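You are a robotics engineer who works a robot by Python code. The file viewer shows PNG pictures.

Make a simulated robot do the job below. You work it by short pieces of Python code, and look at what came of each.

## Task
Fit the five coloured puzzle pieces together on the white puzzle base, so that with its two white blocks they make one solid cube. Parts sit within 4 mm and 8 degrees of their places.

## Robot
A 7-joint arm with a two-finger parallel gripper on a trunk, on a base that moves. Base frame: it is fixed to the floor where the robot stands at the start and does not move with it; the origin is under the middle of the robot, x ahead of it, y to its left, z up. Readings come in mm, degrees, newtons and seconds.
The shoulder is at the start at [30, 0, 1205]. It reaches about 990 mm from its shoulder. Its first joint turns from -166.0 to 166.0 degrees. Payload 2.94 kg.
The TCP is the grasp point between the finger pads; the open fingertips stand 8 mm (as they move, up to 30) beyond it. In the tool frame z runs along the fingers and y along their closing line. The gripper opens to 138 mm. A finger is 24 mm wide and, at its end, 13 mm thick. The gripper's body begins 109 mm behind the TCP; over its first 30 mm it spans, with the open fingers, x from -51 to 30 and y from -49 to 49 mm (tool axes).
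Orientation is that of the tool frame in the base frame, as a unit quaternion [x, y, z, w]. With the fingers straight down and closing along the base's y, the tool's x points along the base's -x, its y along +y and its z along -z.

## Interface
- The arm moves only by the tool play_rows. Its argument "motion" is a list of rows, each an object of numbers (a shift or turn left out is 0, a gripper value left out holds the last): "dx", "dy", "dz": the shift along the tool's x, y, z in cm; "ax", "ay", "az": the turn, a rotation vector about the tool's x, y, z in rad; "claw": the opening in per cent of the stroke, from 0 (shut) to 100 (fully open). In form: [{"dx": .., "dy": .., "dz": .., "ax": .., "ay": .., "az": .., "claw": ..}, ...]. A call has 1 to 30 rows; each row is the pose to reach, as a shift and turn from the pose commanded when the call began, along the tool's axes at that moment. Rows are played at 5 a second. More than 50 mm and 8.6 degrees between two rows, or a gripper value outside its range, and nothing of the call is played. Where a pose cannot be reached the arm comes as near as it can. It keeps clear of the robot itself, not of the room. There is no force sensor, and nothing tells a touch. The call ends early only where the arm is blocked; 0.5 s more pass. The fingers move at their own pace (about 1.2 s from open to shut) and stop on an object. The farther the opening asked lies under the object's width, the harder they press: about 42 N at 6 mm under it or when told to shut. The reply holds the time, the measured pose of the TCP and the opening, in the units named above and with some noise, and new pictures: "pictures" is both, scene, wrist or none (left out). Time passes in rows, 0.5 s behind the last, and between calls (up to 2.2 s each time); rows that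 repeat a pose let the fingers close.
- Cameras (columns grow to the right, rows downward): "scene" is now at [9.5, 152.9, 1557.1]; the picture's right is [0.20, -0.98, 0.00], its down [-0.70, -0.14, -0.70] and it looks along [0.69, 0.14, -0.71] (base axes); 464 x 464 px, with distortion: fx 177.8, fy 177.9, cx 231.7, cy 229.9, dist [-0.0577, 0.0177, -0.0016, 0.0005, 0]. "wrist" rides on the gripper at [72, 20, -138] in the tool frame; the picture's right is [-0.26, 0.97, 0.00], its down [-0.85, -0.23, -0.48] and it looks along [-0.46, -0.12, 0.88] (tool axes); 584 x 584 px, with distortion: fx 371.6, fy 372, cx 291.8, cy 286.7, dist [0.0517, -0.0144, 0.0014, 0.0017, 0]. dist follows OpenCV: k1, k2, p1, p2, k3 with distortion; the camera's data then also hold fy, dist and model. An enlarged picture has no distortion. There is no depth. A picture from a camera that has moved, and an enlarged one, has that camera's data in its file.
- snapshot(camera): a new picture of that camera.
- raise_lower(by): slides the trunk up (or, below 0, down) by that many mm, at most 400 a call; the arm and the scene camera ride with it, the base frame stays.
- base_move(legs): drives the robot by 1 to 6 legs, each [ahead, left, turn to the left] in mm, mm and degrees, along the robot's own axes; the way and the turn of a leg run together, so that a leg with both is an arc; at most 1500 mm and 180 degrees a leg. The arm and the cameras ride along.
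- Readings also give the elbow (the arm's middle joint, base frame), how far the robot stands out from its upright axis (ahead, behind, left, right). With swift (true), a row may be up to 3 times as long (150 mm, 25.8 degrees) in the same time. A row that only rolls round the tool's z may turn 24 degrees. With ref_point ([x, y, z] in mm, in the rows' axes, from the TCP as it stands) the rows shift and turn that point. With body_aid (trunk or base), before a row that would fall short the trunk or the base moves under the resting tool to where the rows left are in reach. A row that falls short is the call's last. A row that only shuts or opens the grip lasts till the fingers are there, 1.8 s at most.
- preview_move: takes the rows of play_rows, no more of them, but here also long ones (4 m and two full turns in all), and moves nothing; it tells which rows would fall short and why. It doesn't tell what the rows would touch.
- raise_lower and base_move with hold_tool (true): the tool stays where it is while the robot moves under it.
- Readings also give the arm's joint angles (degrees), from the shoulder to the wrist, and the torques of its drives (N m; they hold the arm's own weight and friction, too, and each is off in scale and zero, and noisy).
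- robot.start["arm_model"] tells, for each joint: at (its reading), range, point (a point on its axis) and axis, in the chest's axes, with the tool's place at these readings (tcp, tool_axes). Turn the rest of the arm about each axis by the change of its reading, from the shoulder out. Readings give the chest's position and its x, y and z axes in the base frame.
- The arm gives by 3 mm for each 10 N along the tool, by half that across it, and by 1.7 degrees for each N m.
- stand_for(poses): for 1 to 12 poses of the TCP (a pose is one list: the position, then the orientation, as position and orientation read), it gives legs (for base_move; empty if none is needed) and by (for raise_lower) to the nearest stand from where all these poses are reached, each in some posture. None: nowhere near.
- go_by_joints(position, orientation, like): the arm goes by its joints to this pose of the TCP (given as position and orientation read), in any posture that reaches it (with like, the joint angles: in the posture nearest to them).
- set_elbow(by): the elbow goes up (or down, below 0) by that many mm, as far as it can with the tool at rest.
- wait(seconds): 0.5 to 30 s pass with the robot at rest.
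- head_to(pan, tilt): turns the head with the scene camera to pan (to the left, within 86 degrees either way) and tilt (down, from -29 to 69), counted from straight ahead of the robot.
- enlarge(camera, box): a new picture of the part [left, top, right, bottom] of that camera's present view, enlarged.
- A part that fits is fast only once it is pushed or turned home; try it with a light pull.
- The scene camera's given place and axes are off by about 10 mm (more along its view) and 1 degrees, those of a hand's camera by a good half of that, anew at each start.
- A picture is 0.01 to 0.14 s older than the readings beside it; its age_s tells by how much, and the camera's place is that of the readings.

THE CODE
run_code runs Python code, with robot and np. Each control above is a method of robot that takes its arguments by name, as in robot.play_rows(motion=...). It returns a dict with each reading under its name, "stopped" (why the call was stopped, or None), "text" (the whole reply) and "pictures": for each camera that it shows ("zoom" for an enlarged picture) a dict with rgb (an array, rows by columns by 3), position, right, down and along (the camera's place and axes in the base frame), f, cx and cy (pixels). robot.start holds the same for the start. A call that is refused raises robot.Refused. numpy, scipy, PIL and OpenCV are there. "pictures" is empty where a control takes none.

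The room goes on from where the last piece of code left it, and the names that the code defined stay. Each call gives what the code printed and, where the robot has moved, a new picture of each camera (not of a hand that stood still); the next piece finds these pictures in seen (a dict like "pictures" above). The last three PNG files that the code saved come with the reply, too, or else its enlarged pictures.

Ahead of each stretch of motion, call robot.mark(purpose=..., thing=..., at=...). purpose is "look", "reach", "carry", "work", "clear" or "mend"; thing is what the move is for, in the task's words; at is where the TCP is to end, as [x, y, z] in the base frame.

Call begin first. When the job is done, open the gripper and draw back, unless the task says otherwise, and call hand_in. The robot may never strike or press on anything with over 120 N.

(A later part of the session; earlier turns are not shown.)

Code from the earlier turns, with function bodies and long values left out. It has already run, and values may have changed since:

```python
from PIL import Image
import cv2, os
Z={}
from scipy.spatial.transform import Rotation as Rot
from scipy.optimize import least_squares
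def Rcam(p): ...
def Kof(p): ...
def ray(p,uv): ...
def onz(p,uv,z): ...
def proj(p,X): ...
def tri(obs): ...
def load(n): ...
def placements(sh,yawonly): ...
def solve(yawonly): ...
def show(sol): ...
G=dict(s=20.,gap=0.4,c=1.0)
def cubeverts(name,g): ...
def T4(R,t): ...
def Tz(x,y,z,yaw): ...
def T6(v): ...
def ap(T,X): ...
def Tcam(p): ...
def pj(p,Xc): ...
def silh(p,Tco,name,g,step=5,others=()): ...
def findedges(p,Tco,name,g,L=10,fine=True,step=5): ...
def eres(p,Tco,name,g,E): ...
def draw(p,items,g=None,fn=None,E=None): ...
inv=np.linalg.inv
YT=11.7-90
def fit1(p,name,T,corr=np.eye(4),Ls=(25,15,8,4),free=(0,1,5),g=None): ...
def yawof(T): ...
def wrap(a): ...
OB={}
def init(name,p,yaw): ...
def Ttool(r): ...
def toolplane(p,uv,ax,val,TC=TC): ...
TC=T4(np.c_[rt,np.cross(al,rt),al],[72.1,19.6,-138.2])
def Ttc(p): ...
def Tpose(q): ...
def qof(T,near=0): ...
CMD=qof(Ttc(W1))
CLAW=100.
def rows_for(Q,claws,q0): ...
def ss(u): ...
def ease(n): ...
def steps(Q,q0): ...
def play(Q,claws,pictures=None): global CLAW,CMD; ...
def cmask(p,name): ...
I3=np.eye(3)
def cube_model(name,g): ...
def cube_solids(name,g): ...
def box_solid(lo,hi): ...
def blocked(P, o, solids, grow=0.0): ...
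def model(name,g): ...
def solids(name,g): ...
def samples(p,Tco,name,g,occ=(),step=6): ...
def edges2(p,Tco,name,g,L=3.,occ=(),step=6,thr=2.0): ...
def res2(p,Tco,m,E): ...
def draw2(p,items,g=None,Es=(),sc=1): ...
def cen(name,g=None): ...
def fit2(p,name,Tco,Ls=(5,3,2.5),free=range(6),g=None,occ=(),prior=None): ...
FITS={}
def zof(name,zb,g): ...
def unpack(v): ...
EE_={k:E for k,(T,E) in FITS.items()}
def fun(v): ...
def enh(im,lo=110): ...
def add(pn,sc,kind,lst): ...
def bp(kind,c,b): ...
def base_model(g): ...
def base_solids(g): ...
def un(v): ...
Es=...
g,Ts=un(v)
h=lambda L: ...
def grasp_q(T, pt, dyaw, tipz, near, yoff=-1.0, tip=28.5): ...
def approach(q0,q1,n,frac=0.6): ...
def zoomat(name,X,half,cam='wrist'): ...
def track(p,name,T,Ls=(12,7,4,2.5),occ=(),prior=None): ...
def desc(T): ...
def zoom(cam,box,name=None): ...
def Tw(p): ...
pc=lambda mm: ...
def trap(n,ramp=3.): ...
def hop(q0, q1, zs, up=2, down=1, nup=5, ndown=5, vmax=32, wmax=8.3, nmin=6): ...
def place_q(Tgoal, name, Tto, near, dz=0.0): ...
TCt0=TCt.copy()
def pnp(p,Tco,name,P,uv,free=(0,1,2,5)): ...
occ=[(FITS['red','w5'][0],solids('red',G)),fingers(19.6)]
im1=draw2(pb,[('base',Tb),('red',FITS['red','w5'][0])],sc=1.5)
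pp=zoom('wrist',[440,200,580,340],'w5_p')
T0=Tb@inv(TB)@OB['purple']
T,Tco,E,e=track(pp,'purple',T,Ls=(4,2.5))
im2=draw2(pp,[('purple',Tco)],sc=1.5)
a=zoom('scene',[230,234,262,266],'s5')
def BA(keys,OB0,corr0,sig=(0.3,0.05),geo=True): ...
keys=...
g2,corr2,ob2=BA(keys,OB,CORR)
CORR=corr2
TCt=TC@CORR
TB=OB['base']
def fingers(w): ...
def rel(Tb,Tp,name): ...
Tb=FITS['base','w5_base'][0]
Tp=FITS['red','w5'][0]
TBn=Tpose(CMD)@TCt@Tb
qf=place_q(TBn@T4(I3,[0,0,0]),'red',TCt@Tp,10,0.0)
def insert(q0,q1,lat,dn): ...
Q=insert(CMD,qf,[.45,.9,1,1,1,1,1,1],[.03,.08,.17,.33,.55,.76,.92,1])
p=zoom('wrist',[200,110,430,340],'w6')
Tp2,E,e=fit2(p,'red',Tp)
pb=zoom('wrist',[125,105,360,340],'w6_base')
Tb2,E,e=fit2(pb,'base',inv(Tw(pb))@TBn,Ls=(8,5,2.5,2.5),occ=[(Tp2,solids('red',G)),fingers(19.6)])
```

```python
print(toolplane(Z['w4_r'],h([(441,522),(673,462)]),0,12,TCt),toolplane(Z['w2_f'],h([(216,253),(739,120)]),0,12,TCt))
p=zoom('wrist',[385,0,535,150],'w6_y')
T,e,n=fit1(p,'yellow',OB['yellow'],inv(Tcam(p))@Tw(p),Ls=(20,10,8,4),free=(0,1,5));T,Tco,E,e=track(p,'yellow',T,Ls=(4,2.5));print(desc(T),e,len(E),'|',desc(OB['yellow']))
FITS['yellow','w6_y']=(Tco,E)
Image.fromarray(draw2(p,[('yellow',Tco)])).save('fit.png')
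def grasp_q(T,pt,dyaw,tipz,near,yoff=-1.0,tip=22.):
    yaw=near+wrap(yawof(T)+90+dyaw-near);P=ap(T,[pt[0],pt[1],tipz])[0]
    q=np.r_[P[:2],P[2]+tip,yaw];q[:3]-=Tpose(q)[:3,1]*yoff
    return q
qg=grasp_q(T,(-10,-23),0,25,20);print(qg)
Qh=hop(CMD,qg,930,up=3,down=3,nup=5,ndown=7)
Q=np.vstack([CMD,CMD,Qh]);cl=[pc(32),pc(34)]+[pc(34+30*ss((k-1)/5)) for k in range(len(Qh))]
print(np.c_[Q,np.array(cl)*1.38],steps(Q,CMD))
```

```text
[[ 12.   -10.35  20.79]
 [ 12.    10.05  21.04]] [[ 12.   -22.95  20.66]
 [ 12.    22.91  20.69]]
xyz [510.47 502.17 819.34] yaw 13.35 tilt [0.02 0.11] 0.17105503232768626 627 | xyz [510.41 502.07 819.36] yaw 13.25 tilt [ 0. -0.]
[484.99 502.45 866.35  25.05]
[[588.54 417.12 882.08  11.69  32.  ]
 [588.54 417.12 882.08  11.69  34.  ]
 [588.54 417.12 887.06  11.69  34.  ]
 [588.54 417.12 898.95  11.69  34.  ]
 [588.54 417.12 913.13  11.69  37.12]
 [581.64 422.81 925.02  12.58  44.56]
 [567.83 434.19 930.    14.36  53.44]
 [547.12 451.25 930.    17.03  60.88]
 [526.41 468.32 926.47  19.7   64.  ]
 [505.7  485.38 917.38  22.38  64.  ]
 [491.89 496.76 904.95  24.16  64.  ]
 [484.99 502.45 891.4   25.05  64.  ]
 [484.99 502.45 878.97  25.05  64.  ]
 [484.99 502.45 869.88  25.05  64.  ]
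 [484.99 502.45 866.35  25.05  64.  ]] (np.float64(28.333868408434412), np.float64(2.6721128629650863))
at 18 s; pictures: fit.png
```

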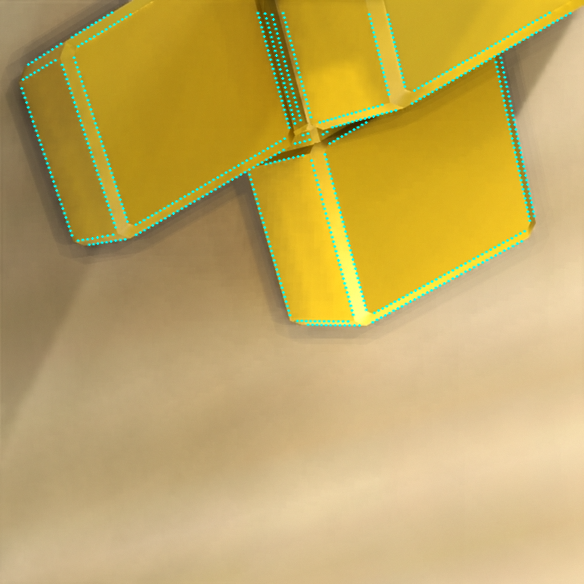

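```python
YOFF=ap(TCt@Tp2,[-20,13,40])[0,1];print('pad centre',YOFF)
OB['yellow']=Tz(*T[:3,3],yawof(T));TIP=21.
def release(w1,w2,ztop,n=4,hold=2):
    q=CMD.copy();q[2]=ztop
    Q=np.vstack([[CMD]*hold,CMD+(q-CMD)*ease(n)[:,None]])
    return Q,[pc(w1)]*(len(Q)-1)+[pc(w2)]
Q,cl=release(33,38,922)
robot.mark(purpose='clear',thing='red puzzle piece',at=Q[-1][:3].tolist())
r=play(Q,cl)
p=zoom('wrist',[150,70,370,290],'w7_base')
Tb,E,e=fit2(p,'base',inv(Tw(p))@TB,occ=[(inv(Tw(p))@TB,solids('red',G)),fingers(38)]);Tp,E2,e2=fit2(p,'red',Tb,occ=[(Tb,solids('base',G)),fingers(38)])
FITS['base','w7_base']=(Tb,E);print(desc(Tw(p)@Tb),e,'red',rel(Tb,Tp,'red'),e2)
PL={'red':inv(Tb)@Tp}
Image.fromarray(draw2(p,[('base',Tb),('red',Tp)])).save('fit0.png')
qg=grasp_q(OB['yellow'],(-10,-23),0,25,20,YOFF,TIP)
Q=hop(CMD,qg,CMD[2]+2,up=0,down=2,nup=2,ndown=6)
cl=[pc(38+26*ss((k+1)/4)) for k in range(len(Q))]
Q=np.vstack([Q,qg,qg]);cl+=[pc(33.5)]*2
robot.mark(purpose='reach',thing='yellow puzzle piece',at=qg[:3].tolist())
print(np.c_[Q,np.array(cl)*1.38])
if np.abs(ap(PL['red'],cen('red')[:3,3])[0]-cen('red')[:3,3]).max()<1.5:
    r=play(Q,cl)
    p=zoom('wrist',[170,130,440,400],'w8_y');T,Tco,E,e=track(p,'yellow',OB['yellow'],Ls=(10,6,4,2.5),occ=[fingers(39.4)]);FITS['yellow','w8_y']=(Tco,E)
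    print(desc(T),e,len(E),'|',desc(OB['yellow']),ap(TCt@Tco,[-10,-23,25]))
    Image.fromarray(draw2(p,[('yellow',Tco)],sc=1.5)).save('fit.png')
```

```text
pad centre -0.23899881712330284
stopped None t 20.0 cmd [588.54 417.12 922.    11.69] pos [588.4, 416.1, 921.2] w 38.1 q [-25.0, 48.5, -3.4, 87.0, 3.7, 44.6, 20.0] tau [0.55, -17.31, -0.84, -6.2, -0.01, -0.29, -0.01]
xyz [582.97 395.62 827.97] yaw -0.11 tilt [0.23 0.  ] 0.2532828902672022 red offset [ 0.06 -0.28 -0.13] rot [-0.09 -0.1   0.01] 0.13206424932618327
[[581.66 422.76 923.    12.58  42.06]
 [567.89 434.04 924.    14.36  51.  ]
 [547.24 450.96 924.    17.03  59.94]
 [526.6  467.88 919.65  19.7   64.  ]
 [505.95 484.79 908.79  22.38  64.  ]
 [492.18 496.07 894.67  24.16  64.  ]
 [485.3  501.71 880.55  25.05  64.  ]
 [485.3  501.71 869.69  25.05  64.  ]
 [485.3  501.71 865.34  25.05  64.  ]
 [485.3  501.71 865.34  25.05  33.5 ]
 [485.3  501.71 865.34  25.05  33.5 ]]
stopped None t 23.0 cmd [485.3  501.71 865.34  25.05] pos [485.9, 501.0, 864.9] w 39.1 q [-36.9, 52.2, -0.6, 91.5, 0.5, 36.2, 22.9] tau [0.65, -17.67, -0.27, -5.08, -0.06, -0.37, -0.04]
xyz [510.89 502.47 818.36] yaw 13.46 tilt [0.52 0.3 ] 0.333551582730776 249 | xyz [510.47 502.17 819.34] yaw 13.35 tilt [ 0. -0.] [[-0.75 -0.17 21.76]]
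at 23 s; pictures: scene, wrist, fit0.png, fit.png
```

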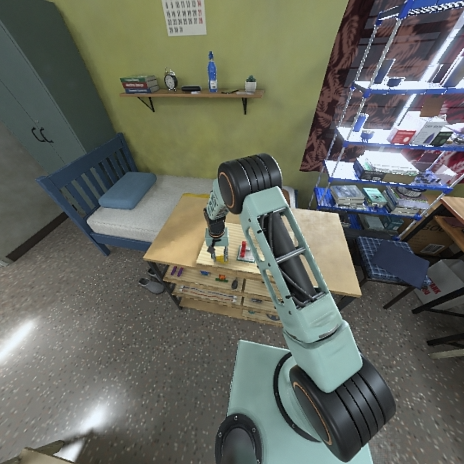

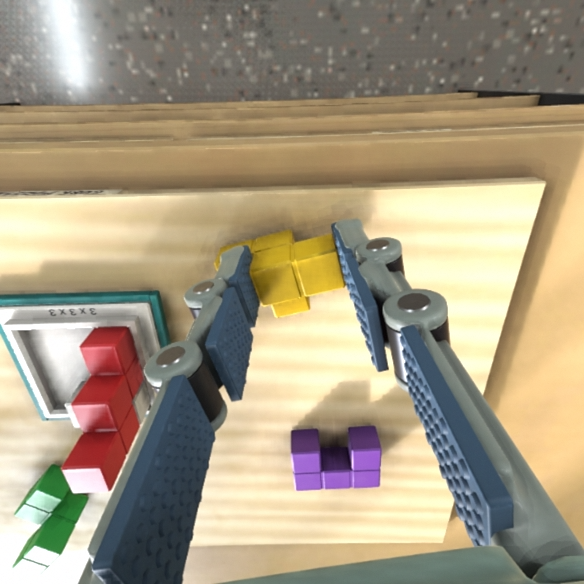

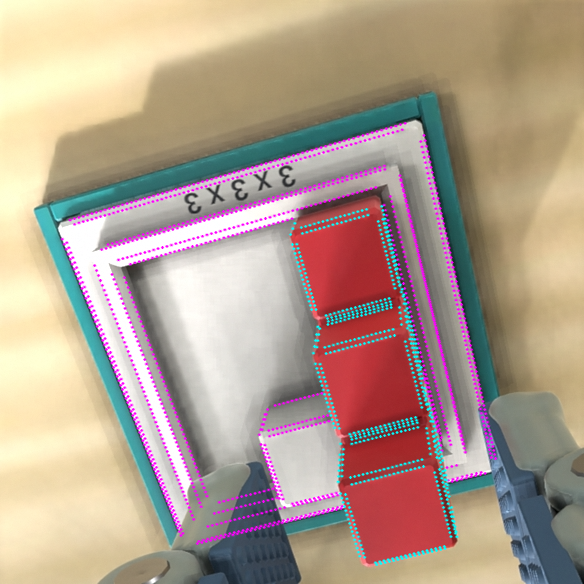

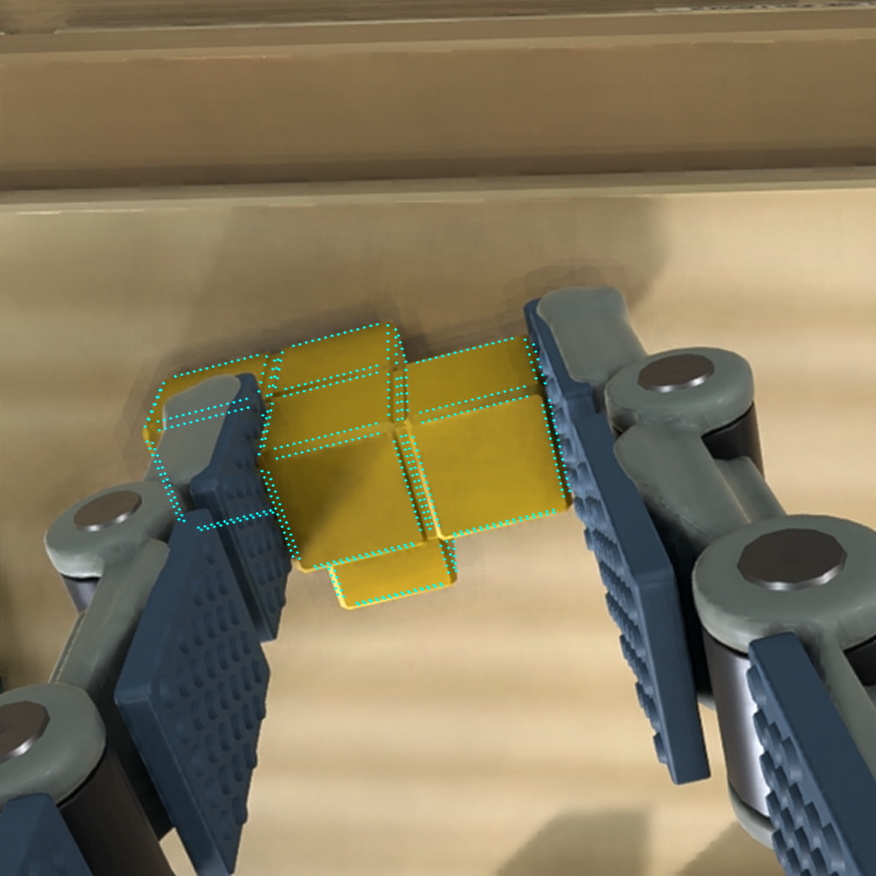

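```python
Tto=TCt@FITS['yellow','w8_y'][0]
qh=place_q(TB@T4(I3,[2,-2,0]),'yellow',Tto,10,26);print(qh)
Q=hop(CMD,qh,qh[2]+29,up=1,down=3,nup=5,ndown=4,vmax=28);print(Q,steps(Q,CMD))
robot.mark(purpose='carry',thing='yellow puzzle piece',at=[float(qh[0]),float(qh[1]),float(qh[2]-26)])
r=play(Q,[CLAW]*len(Q))
def measure(tag,name,Tp0,w,box,boxp=None,Lb=(6,4,2.5,2.5)):
    p=zoom('wrist',box,tag+'_base');pp=p if boxp is None else zoom('wrist',boxp,tag+'_'+name[0])
    Tb=inv(Tw(p))@TB
    Tp,E,e=fit2(pp,name,Tp0,Ls=(4,2.5,2.5),occ=[fingers(w)],prior=[1,1,1,.7,.7,.7]);FITS[name,tag]=(Tp,E)
    occ=[(Tp,solids(name,G)),fingers(w)]
    Tb,Eb,eb=fit2(p,'base',Tb,Ls=Lb,occ=occ+[(Tb@T,solids(n,G)) for n,T in PL.items()],prior=[2,2,2,.2,.2,.3]);FITS['base',tag+'_base']=(Tb,Eb)
    print('base',desc(Tw(p)@Tb),round(eb,2),len(Eb));print('slip',rel(Tp0,Tp,name),round(e,2),len(E));print(name,rel(Tb,Tp,name))
    items=[('base',Tb),(name,Tp)]
    for n,T in PL.items():
        try:
            Tn,En,en=fit2(p,n,Tb@T,Ls=(4,2.5),occ=occ+[(Tb,solids('base',G))]+[(Tb@T2,solids(n2,G)) for n2,T2 in PL.items() if n2!=n],prior=[1,1,.5,.4,.4,.7])
            print('  ',n,rel(Tb,Tn,n),round(en,2),len(En));items.append((n,Tn))
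        except Exception as ex: print(n,'not seen',ex)
    Image.fromarray(np.hstack([draw2(p,items,sc=1.5),cv2.resize(p['rgb'],None,fx=1.5,fy=1.5,interpolation=cv2.INTER_CUBIC)])).save('fit.png')
    return Tb,Tp
Tb,Tp=measure('w9','yellow',FITS['yellow','w8_y'][0],39.4,[160,170,400,410],[205,195,365,355])
```

```text
[555.75 398.37 899.78  11.42]
[[485.3  501.71 871.94  25.05]
 [490.   494.82 887.67  24.14]
 [499.39 481.04 906.45  22.32]
 [513.48 460.37 922.18  19.6 ]
 [527.57 439.7  928.78  16.87]
 [541.66 419.04 928.78  14.14]
 [551.05 405.26 928.78  12.33]
 [555.75 398.37 924.25  11.42]
 [555.75 398.37 914.28  11.42]
 [555.75 398.37 904.31  11.42]
 [555.75 398.37 899.78  11.42]] (np.float64(29.55100721844166), np.float64(2.7263324693901243))
stopped None t 25.7 cmd [555.75 398.37 899.78  11.42] pos [556.6, 397.7, 900.3] w 39.1 q [-25.4, 46.7, -3.2, 95.8, 3.6, 37.7, 20.6] tau [0.3, -17.34, -0.59, -5.09, -0.05, -0.46, -0.04]
base xyz [582.17 395.66 827.52] yaw -0.17 tilt [ 0.13 -0.16] 0.21 387
slip offset [-0.18 -0.52  1.52] rot [0.16 0.09 0.05] 0.16 450
yellow offset [ 1.93 -2.25 26.95] rot [-0.34 -0.14  0.04]
   red offset [ 0.12 -0.06 -0.39] rot [-0.27 -0.12 -0.02] 0.11 148
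at 26 s; pictures: scene, wrist, fit.png
```

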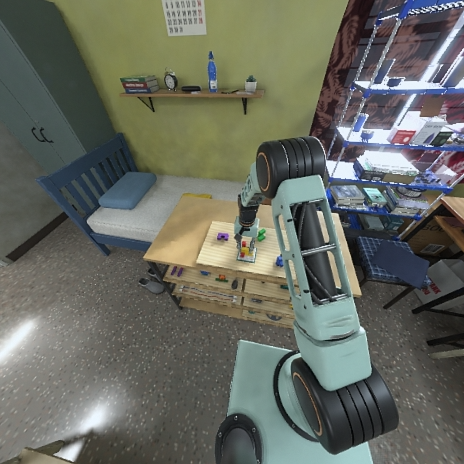

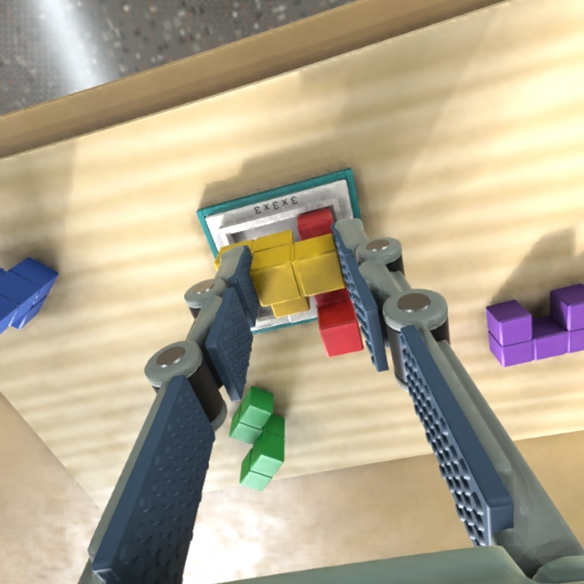

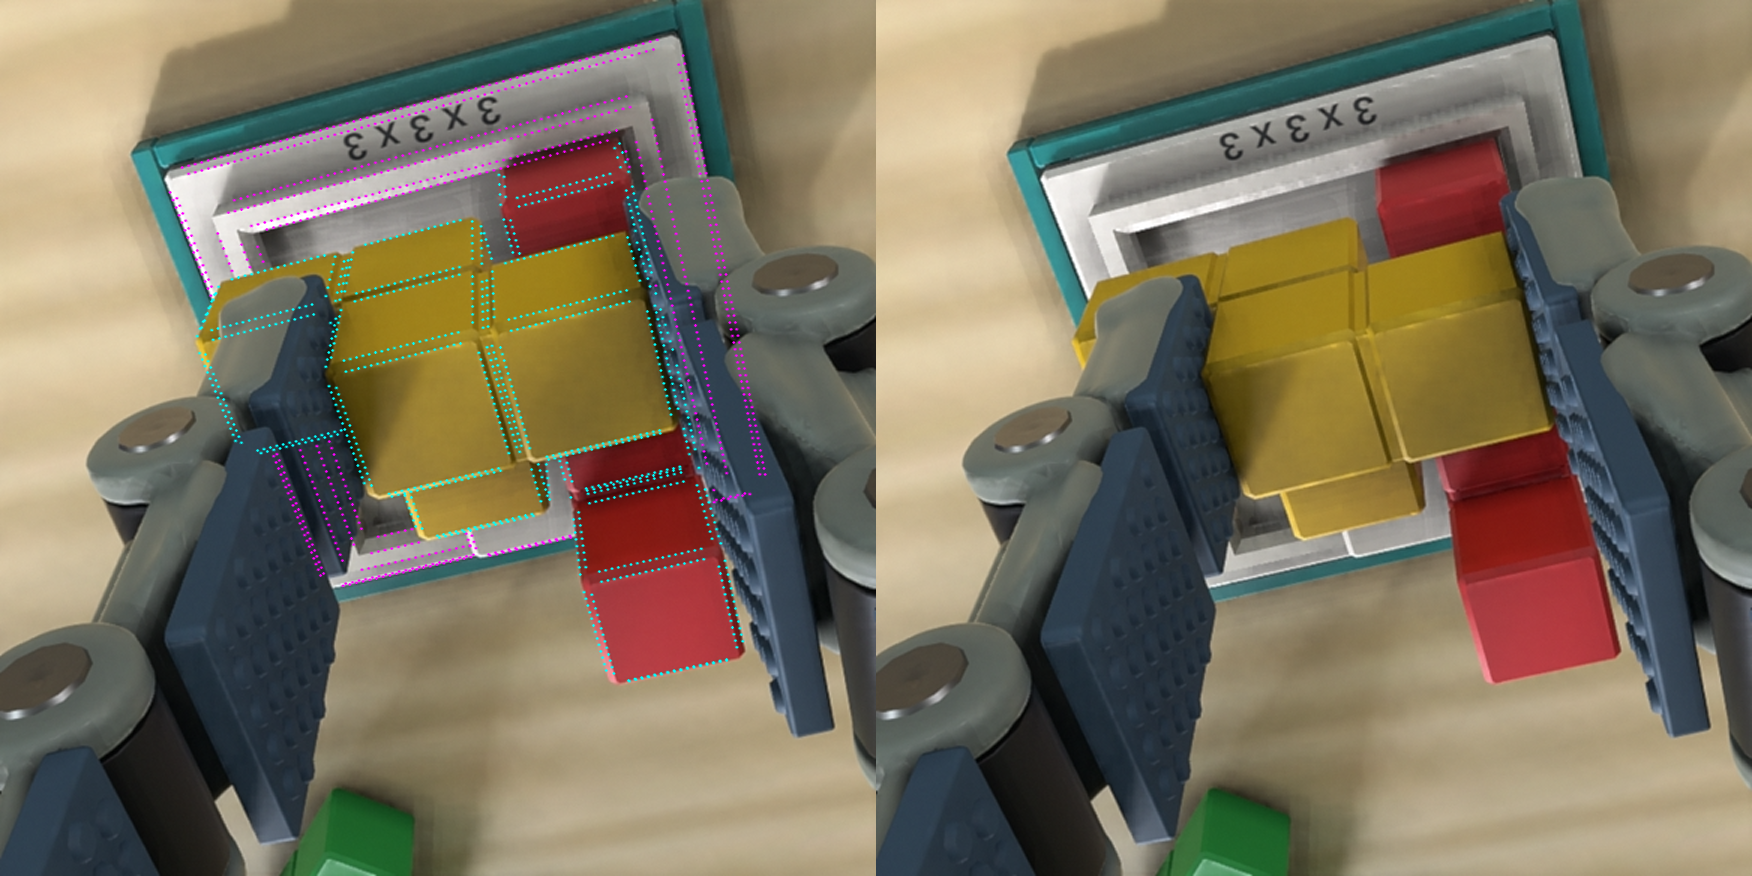

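```python
def goal(Tb,Tp,name,off=(0,0,0)):
    T=Tpose(CMD)@TCt@Tb@T4(I3,off);return place_q(T,name,TCt@Tp,CMD[3])
qf=goal(Tb,Tp,'yellow',(0.05,0,-0.1));print(CMD,qf)
Q=insert(CMD,qf,[.25,.6,.9,1,1,1,1],[.05,.17,.36,.58,.78,.93,1])
robot.mark(purpose='carry',thing='yellow puzzle piece',at=qf[:3].tolist())
r=play(Q,[CLAW]*len(Q))
Tb,Tp=measure('w10','yellow',Tp,39.4,[160,190,400,430],[205,195,365,355])
```

```text
[555.75 398.37 899.78  11.42] [557.52 400.74 872.74  11.38]
stopped None t 27.5 cmd [557.52 400.74 872.74  11.38] pos [558.6, 401.1, 872.6] w 39.1 q [-25.4, 50.1, -3.0, 94.6, 3.8, 35.4, 20.6] tau [0.62, -16.66, -0.6, -4.36, 0.02, -0.23, -0.05]
base xyz [582.24 395.51 826.79] yaw -0.23 tilt [ 0.25 -0.01] 0.21 407
slip offset [ 0.08  0.34 -0.43] rot [ 0.28 -0.05  0.02] 0.18 447
yellow offset [0.01 0.24 0.15] rot [ 0.09 -0.07  0.08]
   red offset [ 0.08 -0.22  0.05] rot [ 0.01 -0.01  0.11] 0.11 191
at 28 s; pictures: scene, wrist, fit.png
```

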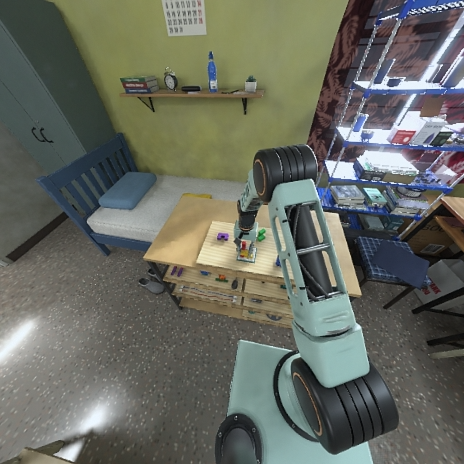

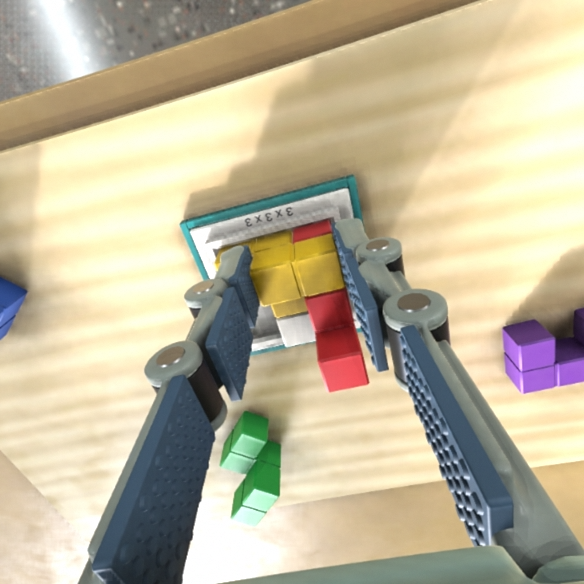

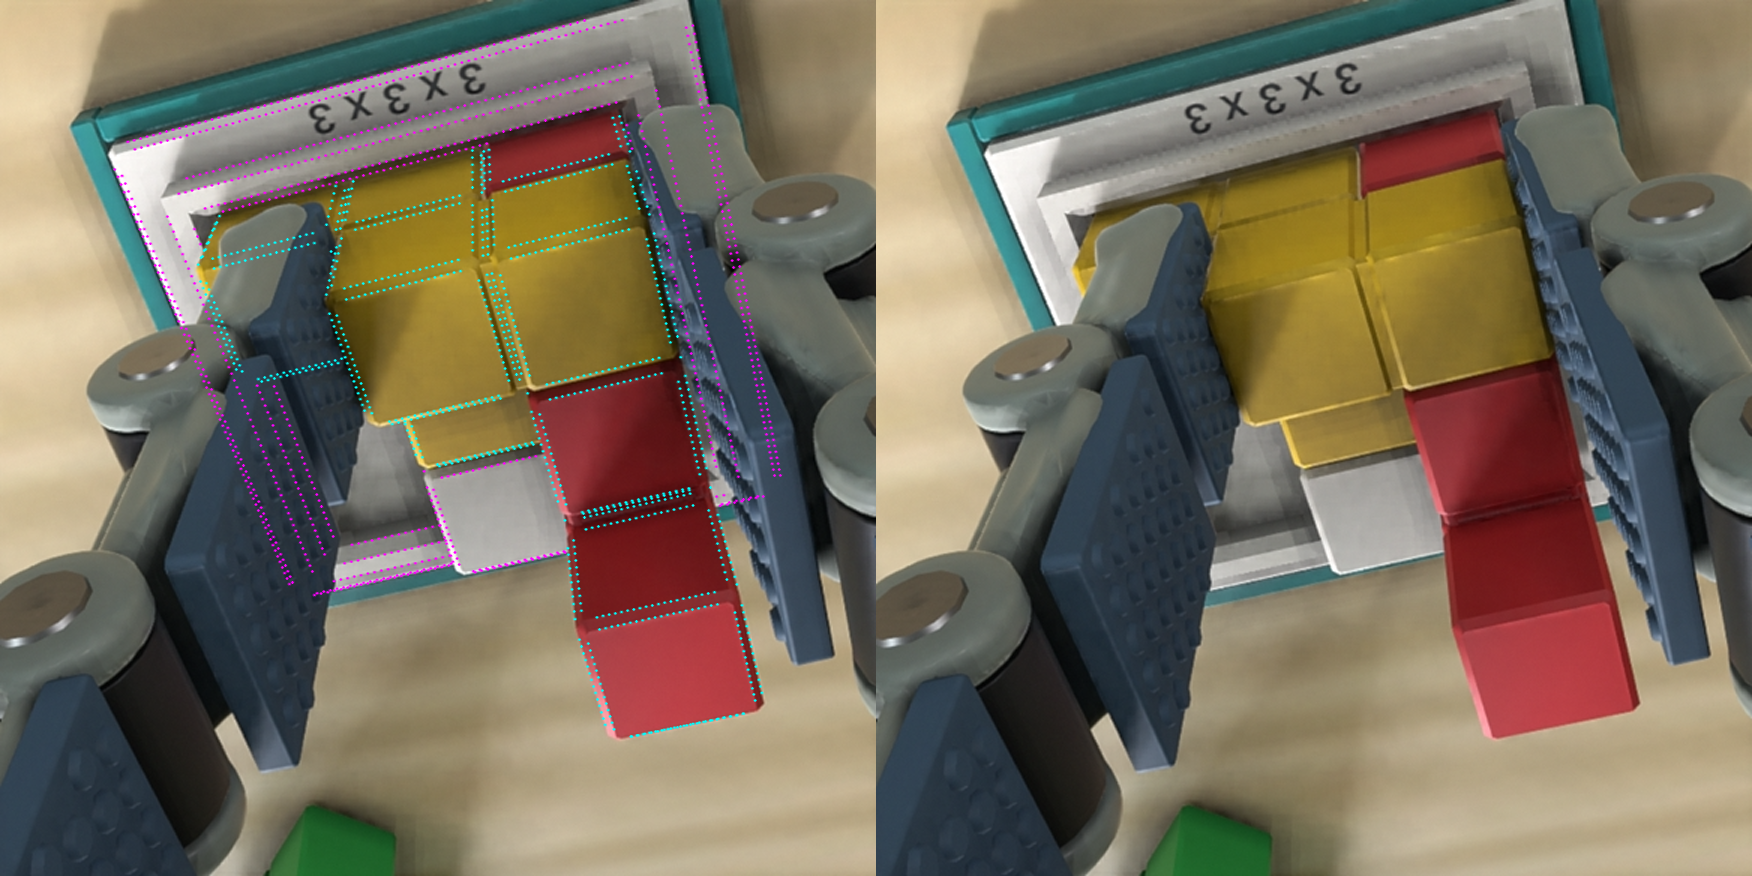

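```python
PL['yellow']=inv(Tb)@Tp
def check(tag,w,half=125):
    p=zoomat(tag+'_base',ap(TB,[0,0,25]),half);Tb=inv(Tw(p))@TB
    Tb,E,e=fit2(p,'base',Tb,Ls=(6,4,2.5),occ=[fingers(w)]+[(Tb@T,solids(n,G)) for n,T in PL.items()],prior=[2,2,2,.2,.2,.3]);FITS['base',tag+'_base']=(Tb,E)
    print('base',desc(Tw(p)@Tb),round(e,2),len(E));items=[('base',Tb)];worst=0
    for n,T in list(PL.items()):
        try:
            Tn,En,en=fit2(p,n,Tb@T,Ls=(5,3,2.5),occ=[fingers(w),(Tb,solids('base',G))]+[(Tb@T2,solids(n2,G)) for n2,T2 in PL.items() if n2!=n],prior=[1,1,.5,.4,.4,.7])
        except Exception as ex: print(n,'not seen');continue
        print('  ',n,rel(Tb,Tn,n),round(en,2),len(En));items.append((n,Tn))
        c=cen(n)[:3,3];worst=max(worst,np.abs(ap(inv(Tb)@Tn,c)[0]-c).max())
    Image.fromarray(np.hstack([draw2(p,items),p['rgb']])).save('fit0.png');return worst
Q,cl=release(52,52,910)
robot.mark(purpose='clear',thing='yellow puzzle piece',at=Q[-1][:3].tolist())
r=play(Q,cl)
worst=check('w11',52)
qg=grasp_q(OB['blue'],(23,20),-90,38,50,YOFF,TIP)
Q=hop(CMD,qg,922,up=0,down=2,nup=3,ndown=5)
cl=[pc(52-8*ss((k+1)/4)) for k in range(len(Q))]
Q=np.vstack([Q,qg,qg]);cl+=[pc(13.5)]*2
print(np.c_[Q,np.array(cl)*1.38],steps(Q,CMD))
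if worst<1.5:
    robot.mark(purpose='reach',thing='blue puzzle piece',at=qg[:3].tolist())
    r=play(Q,cl)
    p=zoom('wrist',[200,170,380,350],'w12_b');T,Tco,E,e=track(p,'blue',OB['blue'],Ls=(14,8,4,2.5),occ=[fingers(19.4)]);FITS['blue','w12_b']=(Tco,E)
    print(desc(T),e,len(E),'|',desc(OB['blue']),ap(TCt@Tco,[23,20,38]))
    Image.fromarray(draw2(p,[('blue',Tco)],sc=1.5)).save('fit.png')
```

```text
stopped None t 29.3 cmd [557.52 400.74 910.    11.38] pos [555.9, 400.1, 909.4] w 52.4 q [-25.6, 45.6, -3.3, 95.6, 3.5, 38.8, 20.8] tau [0.45, -16.39, -0.93, -5.58, -0.03, -0.25, -0.02]
base xyz [582.82 395.83 827.15] yaw -0.14 tilt [ 0.33 -0.21] 0.21 516
   red offset [ 0.07 -0.14 -0.3 ] rot [-0.18 -0.18  0.  ] 0.12 203
   yellow offset [-0.03  0.03  0.42] rot [-0.02 -0.11  0.01] 0.11 257
[[559.08 391.5  913.11  13.49  50.75]
 [562.22 373.02 918.89  17.73  48.  ]
 [566.92 345.3  922.    24.08  45.25]
 [571.61 317.57 922.    30.43  44.  ]
 [576.31 289.85 922.    36.78  44.  ]
 [581.01 262.13 917.46  43.13  44.  ]
 [584.14 243.65 906.65  47.36  44.  ]
 [585.71 234.41 893.74  49.48  44.  ]
 [585.71 234.41 882.92  49.48  44.  ]
 [585.71 234.41 878.39  49.48  44.  ]
 [585.71 234.41 878.39  49.48  13.5 ]
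 [585.71 234.41 878.39  49.48  13.5 ]] (np.float64(28.48135174158726), np.float64(6.349844586872422))
stopped None t 32.8 cmd [585.71 234.41 878.39  49.48] pos [587.3, 232.9, 877.2] w 19.3 q [-0.1, 45.0, 5.8, 105.5, -8.3, 29.8, -26.4] tau [0.73, -15.82, 0.49, -4.31, -0.05, -0.37, -0.05]
xyz [585.84 203.73 820.39] yaw 127.80 tilt [0.25 0.06] 0.2186407047177461 424 | xyz [586.15 203.77 819.39] yaw 127.78 tilt [0. 0.] [[ 0.11 -0.13 20.03]]
at 33 s; pictures: scene, wrist, fit0.png, fit.png
```

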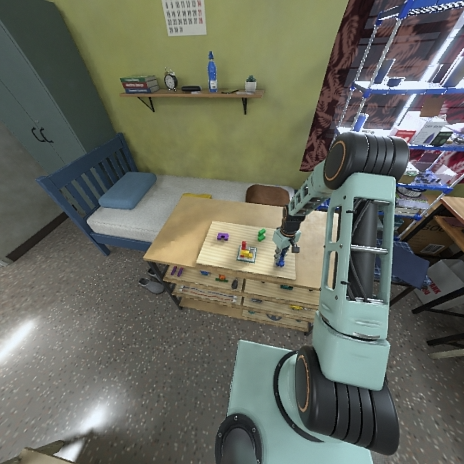

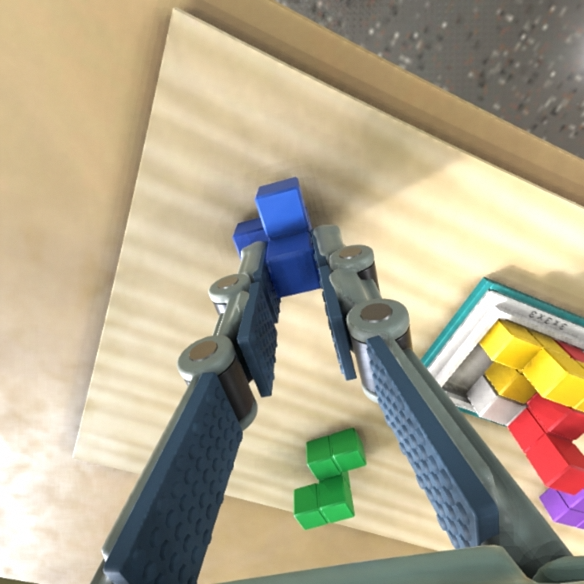

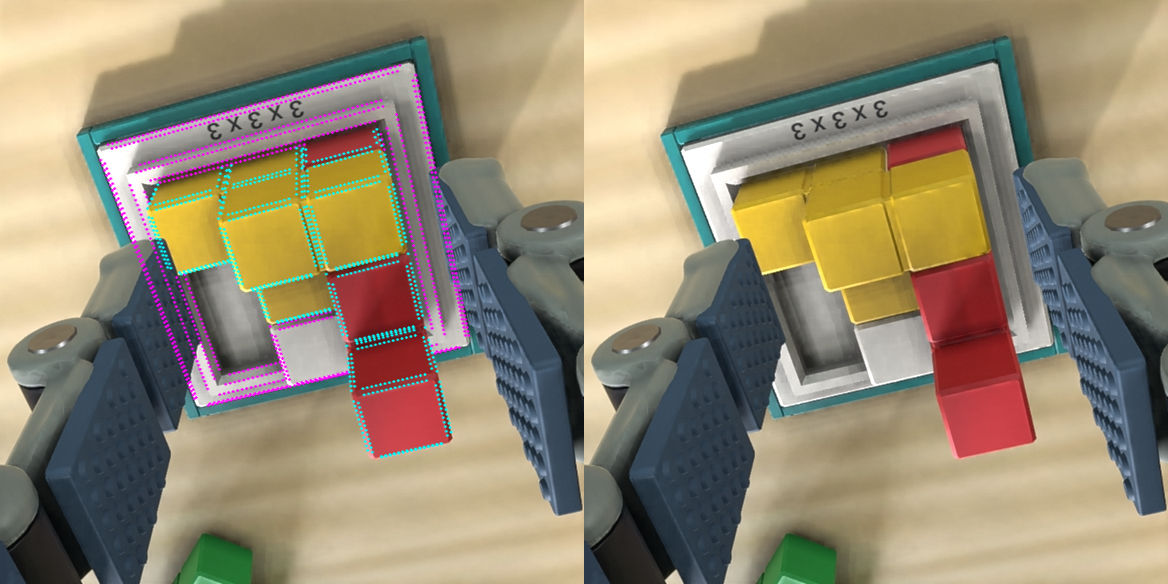

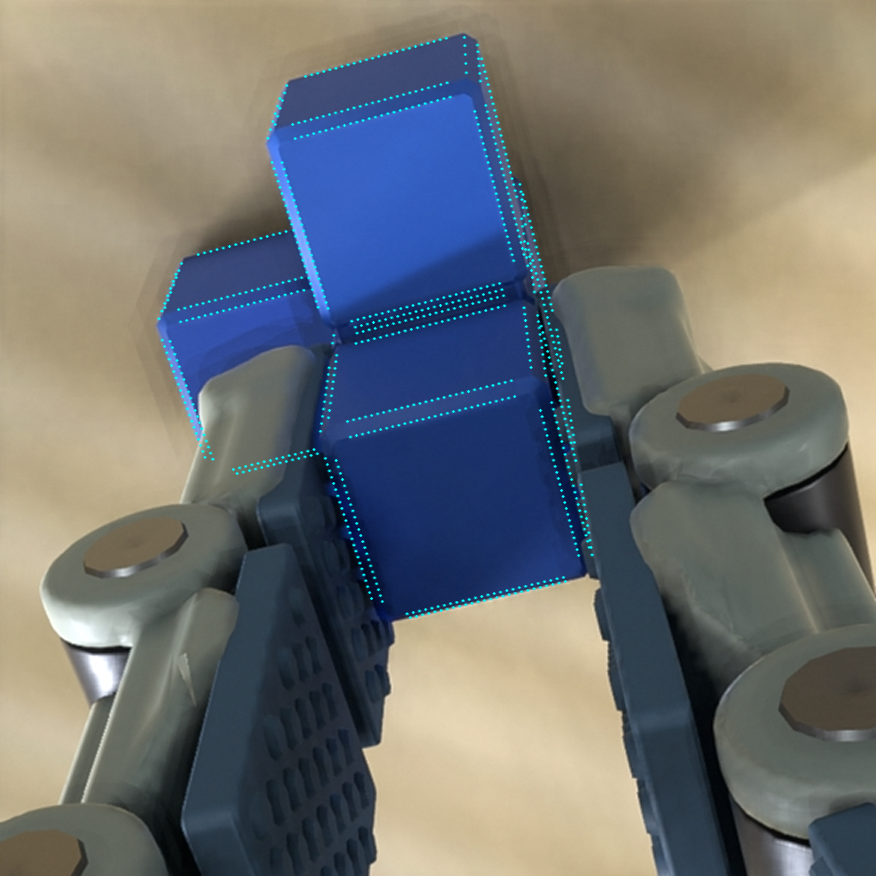

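```python
Tto=TCt@FITS['blue','w12_b'][0]
qh=place_q(TB@T4(I3,[2.5,2.5,0]),'blue',Tto,-80,27);print(qh)
Q=hop(CMD,qh,qh[2]+14,up=1,down=1,nup=5,ndown=4,vmax=28);print(Q,steps(Q,CMD))
print(robot.preview_move(motion=rows_for(Q,[CLAW]*len(Q),CMD))['text'])
robot.mark(purpose='carry',thing='blue puzzle piece',at=[float(qh[0]),float(qh[1]),float(qh[2]-27)])
r=play(Q,[CLAW]*len(Q))
Tb,Tp=measure('w13','blue',FITS['blue','w12_b'][0],19.4,[110,85,350,325],[200,170,380,350],Lb=(8,5,3,2.5))
```

```text
[609.8  374.86 911.97 -78.5 ]
[[585.71 234.41 883.34  49.48]
 [586.21 237.33 895.14  46.81]
 [587.22 243.18 909.22  41.48]
 [588.72 251.96 921.03  33.48]
 [590.23 260.74 925.97  25.48]
 [591.73 269.52 925.97  17.48]
 [593.24 278.3  925.97   9.48]
 [594.75 287.08 925.97   1.49]
 [596.25 295.85 925.97  -6.51]
 [597.76 304.63 925.97 -14.51]
 [599.26 313.41 925.97 -22.51]
 [600.77 322.19 925.97 -30.51]
 [602.27 330.97 925.97 -38.51]
 [603.78 339.75 925.97 -46.51]
 [605.29 348.52 925.97 -54.5 ]
 [606.79 357.3  925.97 -62.5 ]
 [608.3  366.08 923.79 -70.5 ]
 [609.3  371.93 918.97 -75.83]
 [609.8  374.86 914.16 -78.5 ]
 [609.8  374.86 911.97 -78.5 ]] (np.float64(15.285642259014702), np.float64(7.998642635662179))
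every row is in reach
stopped None t 37.3 cmd [609.8  374.86 911.97 -78.5 ] pos [611.4, 375.7, 910.4] w 19.3 q [-33.8, 51.6, -23.6, 87.8, 25.9, 45.9, 90.2] tau [0.95, -17.74, -3.47, -5.49, -0.05, -0.4, -0.11]
base xyz [581.96 395.35 828.04] yaw -0.09 tilt [-0.07 -0.28] 0.18 467
slip offset [-0.02 -0.01 -0.01] rot [-0.    0.   -0.01] 0.21 445
blue offset [ 2.26  3.18 25.95] rot [ 0.03 -0.05 -0.1 ]
   red offset [ 0.02 -0.27 -0.24] rot [-0.28 -0.19  0.1 ] 0.13 291
   yellow offset [-0.01  0.24 -0.06] rot [-0.   -0.15 -0.04] 0.18 236
at 37 s; pictures: scene, wrist, fit.png
```

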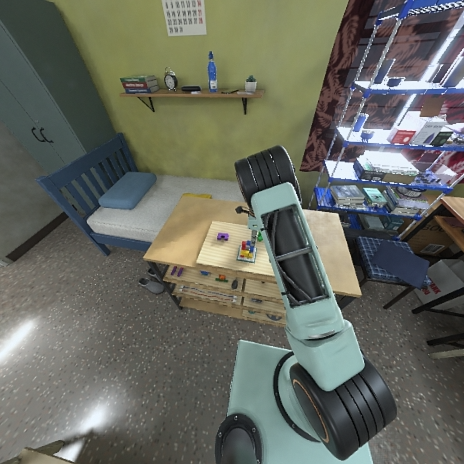

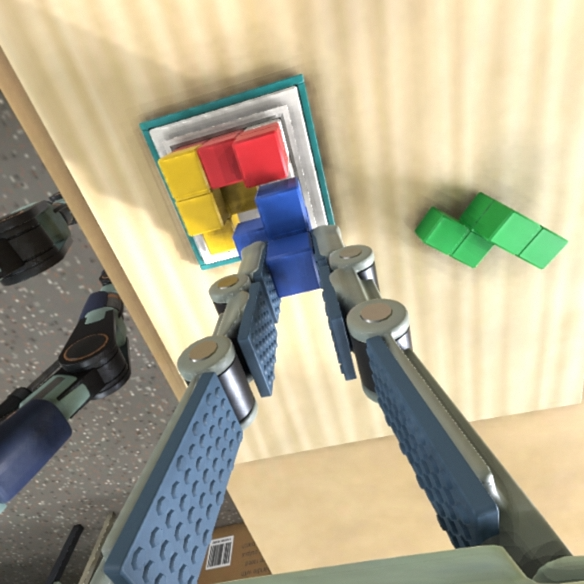

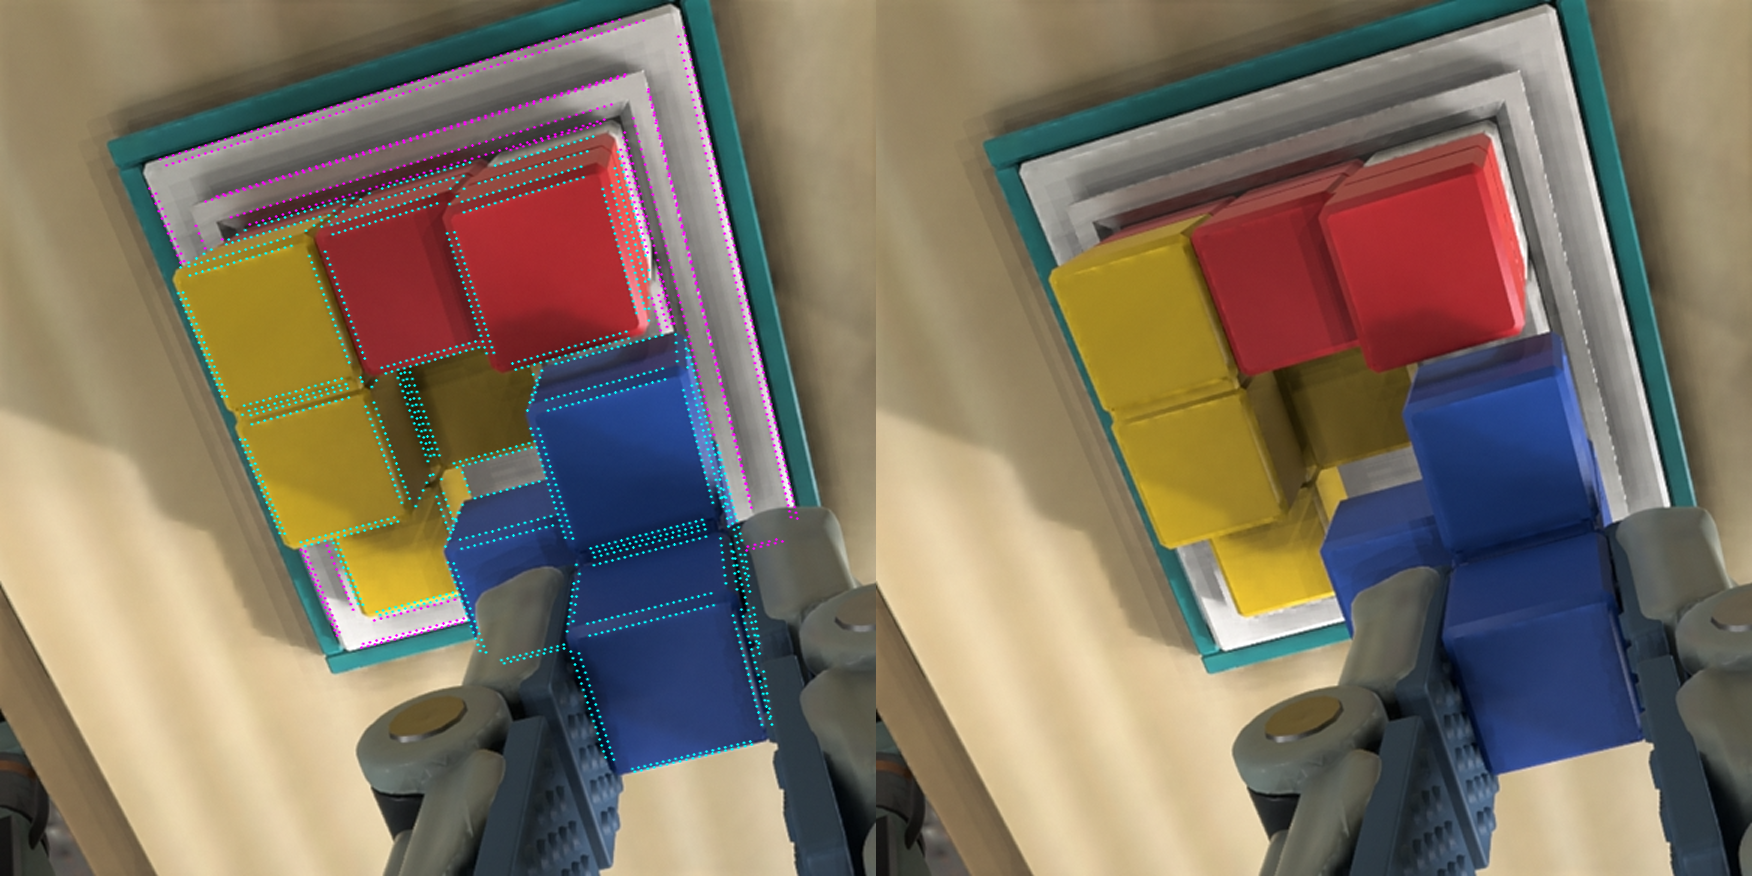

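```python
p=zoom('wrist',[410,150,575,315],'w13_g');T,Tco,E,e=track(p,'green',OB['green'],Ls=(12,7,4,2.5));print(desc(T),e,len(E),'|',desc(OB['green']))
print('green via base',desc(TB@inv(Tb)@Tco));FITS['green','w13_g']=(Tco,E)
qf=goal(Tb,Tp,'blue',(0.05,0.15,-0.15));print(CMD,qf)
Q=insert(CMD,qf,[.25,.6,.9,1,1,1,1],[.05,.17,.36,.58,.78,.93,1])
robot.mark(purpose='carry',thing='blue puzzle piece',at=qf[:3].tolist())
r=play(Q,[CLAW]*len(Q))
Tb,Tp=measure('w14','blue',Tp,19.4,[110,90,360,340],[200,170,380,350])
```

```text
xyz [726.56 368.07 799.7 ] yaw -42.35 tilt [ 0.37 -0.25] 0.19355373454832042 597 | xyz [727.34 367.88 799.32] yaw -42.36 tilt [ 0. -0.]
green via base xyz [727.07 367.84 798.58] yaw -42.43 tilt [0.44 0.03]
[609.8  374.86 911.97 -78.5 ] [606.44 376.55 885.87 -78.4 ]
stopped None t 39.1 cmd [606.44 376.55 885.87 -78.4 ] pos [606.2, 375.5, 885.1] w 19.3 q [-33.5, 54.0, -22.5, 88.1, 26.9, 43.1, 89.7] tau [0.76, -17.56, -3.15, -5.64, 0.02, -0.31, -0.01]
base xyz [582.68 395.66 827.76] yaw -0.07 tilt [-0.17 -0.25] 0.19 472
slip offset [-0.07  0.01  0.26] rot [-0.05 -0.08  0.06] 0.17 343
blue offset [ 0.17 -0.57  0.35] rot [-0.12 -0.08  0.04]
   red offset [ 0.03 -0.16 -0.18] rot [-0.36 -0.07  0.13] 0.12 353
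   yellow offset [ 0.06  0.12 -0.01] rot [ 0.08 -0.17 -0.38] 0.15 240
at 39 s; pictures: scene, wrist, fit.png
```

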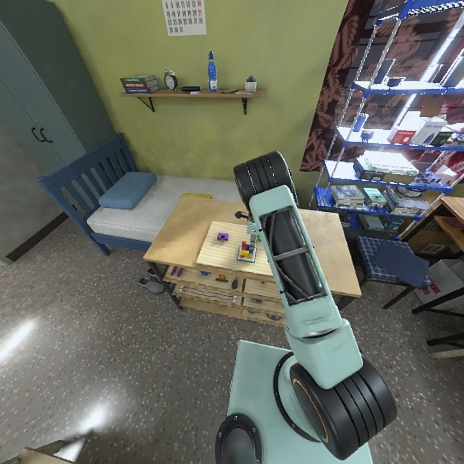

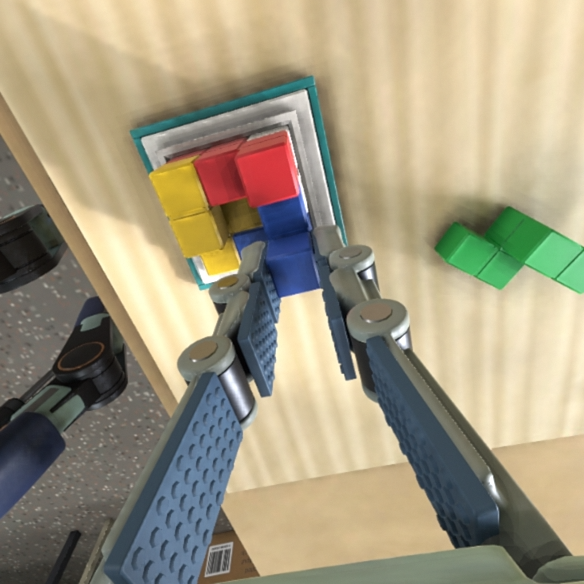

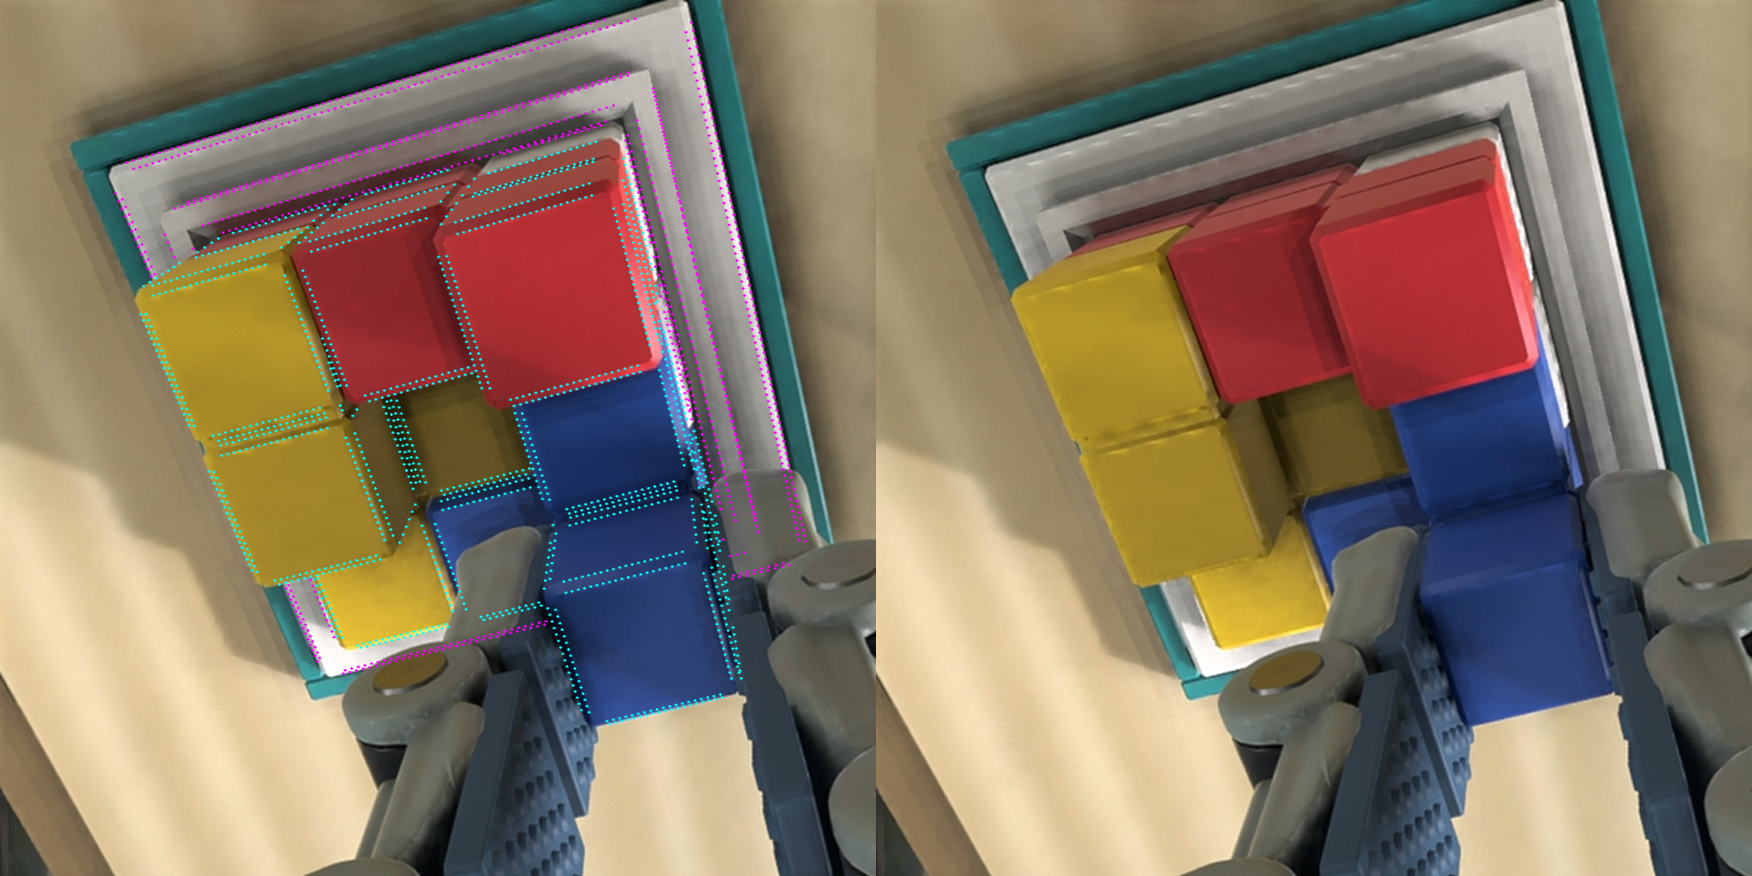

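```python
PL['blue']=T4(I3,[0,0,0])
q=CMD.copy();q[:3]+=TB[:3,:3]@[0,0.55,-0.3];q2=q.copy();q2[2]=921
Q=np.vstack([q,q,q,q+(q2-q)*ease(4)[:,None]]);cl=[CLAW]+[pc(31)]*5+[pc(35)]
robot.mark(purpose='clear',thing='blue puzzle piece',at=Q[-1][:3].tolist())
r=play(Q,cl)
worst=check('w15',35)
OB['green']=Tz(727.1,367.9,799.3,YT-42.38)
qg=grasp_q(OB['green'],(0,-5),0,44.5,-30,YOFF,TIP)
Q=hop(CMD,qg,923,up=0,down=2,nup=2,ndown=6)
cl=[pc(35+7*ss((k+1)/3)) for k in range(len(Q))]
Q=np.vstack([Q,qg,qg]);cl+=[pc(13.5)]*2
print(np.c_[Q,np.array(cl)*1.38],steps(Q,CMD))
if worst<1.5:
    robot.mark(purpose='reach',thing='green puzzle piece',at=qg[:3].tolist())
    r=play(Q,cl)
    p=zoom('wrist',[180,180,380,380],'w16_g');T,Tco,E,e=track(p,'green',OB['green'],Ls=(14,8,4,2.5),occ=[fingers(19.4)],prior=[2,2,1,.5,.5,1]);FITS['green','w16_g']=(Tco,E)
    print(desc(T),e,len(E),'|',desc(OB['green']),ap(TCt@Tco,[0,-5,44.5]))
    Image.fromarray(draw2(p,[('green',Tco)],sc=1.5)).save('fit.png')
```

```text
stopped None t 41.2 cmd [606.98 376.66 921.   -78.4 ] pos [607.0, 377.3, 920.0] w 34.2 q [-34.3, 50.6, -23.9, 88.0, 25.4, 47.1, 90.7] tau [0.81, -17.1, -3.42, -5.83, 0.02, -0.28, -0.01]
base xyz [583.09 395.9  827.8 ] yaw -0.02 tilt [-0.57 -0.59] 0.17 482
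   red offset [-0.05 -0.19 -0.08] rot [-0.52 -0.35  0.05] 0.15 266
   yellow offset [-0.    0.07  0.04] rot [-0.04 -0.38 -0.49] 0.13 221
   blue offset [-0.12 -0.43  0.03] rot [-0.41 -0.23  0.02] 0.16 232
[[613.42 376.33 922.   -75.75  36.81]
 [626.3  375.66 923.   -70.45  40.19]
 [645.62 374.66 923.   -62.49  42.  ]
 [664.95 373.66 923.   -54.54  42.  ]
 [684.27 372.66 918.69 -46.59  42.  ]
 [703.6  371.66 907.91 -38.63  42.  ]
 [716.48 370.99 893.9  -33.33  42.  ]
 [722.92 370.66 879.89 -30.68  42.  ]
 [722.92 370.66 869.11 -30.68  42.  ]
 [722.92 370.66 864.8  -30.68  42.  ]
 [722.92 370.66 864.8  -30.68  13.5 ]
 [722.92 370.66 864.8  -30.68  13.5 ]] (np.float64(22.149268821611358), np.float64(7.95341143759731))
stopped None t 44.6 cmd [722.92 370.66 864.8  -30.68] pos [723.5, 368.4, 863.9] w 19.5 q [-18.6, 69.3, -13.0, 55.4, 14.4, 56.5, 48.2] tau [0.54, -21.44, -1.88, -6.55, -0.08, -0.36, -0.05]
xyz [728.47 367.21 800.63] yaw -41.95 tilt [-1.54  1.08] 0.26332698211795647 270 | xyz [727.1 367.9 799.3] yaw -42.38 tilt [ 0. -0.] [[-0.08 -0.05 19.86]]
at 45 s; pictures: scene, wrist, fit0.png, fit.png
```

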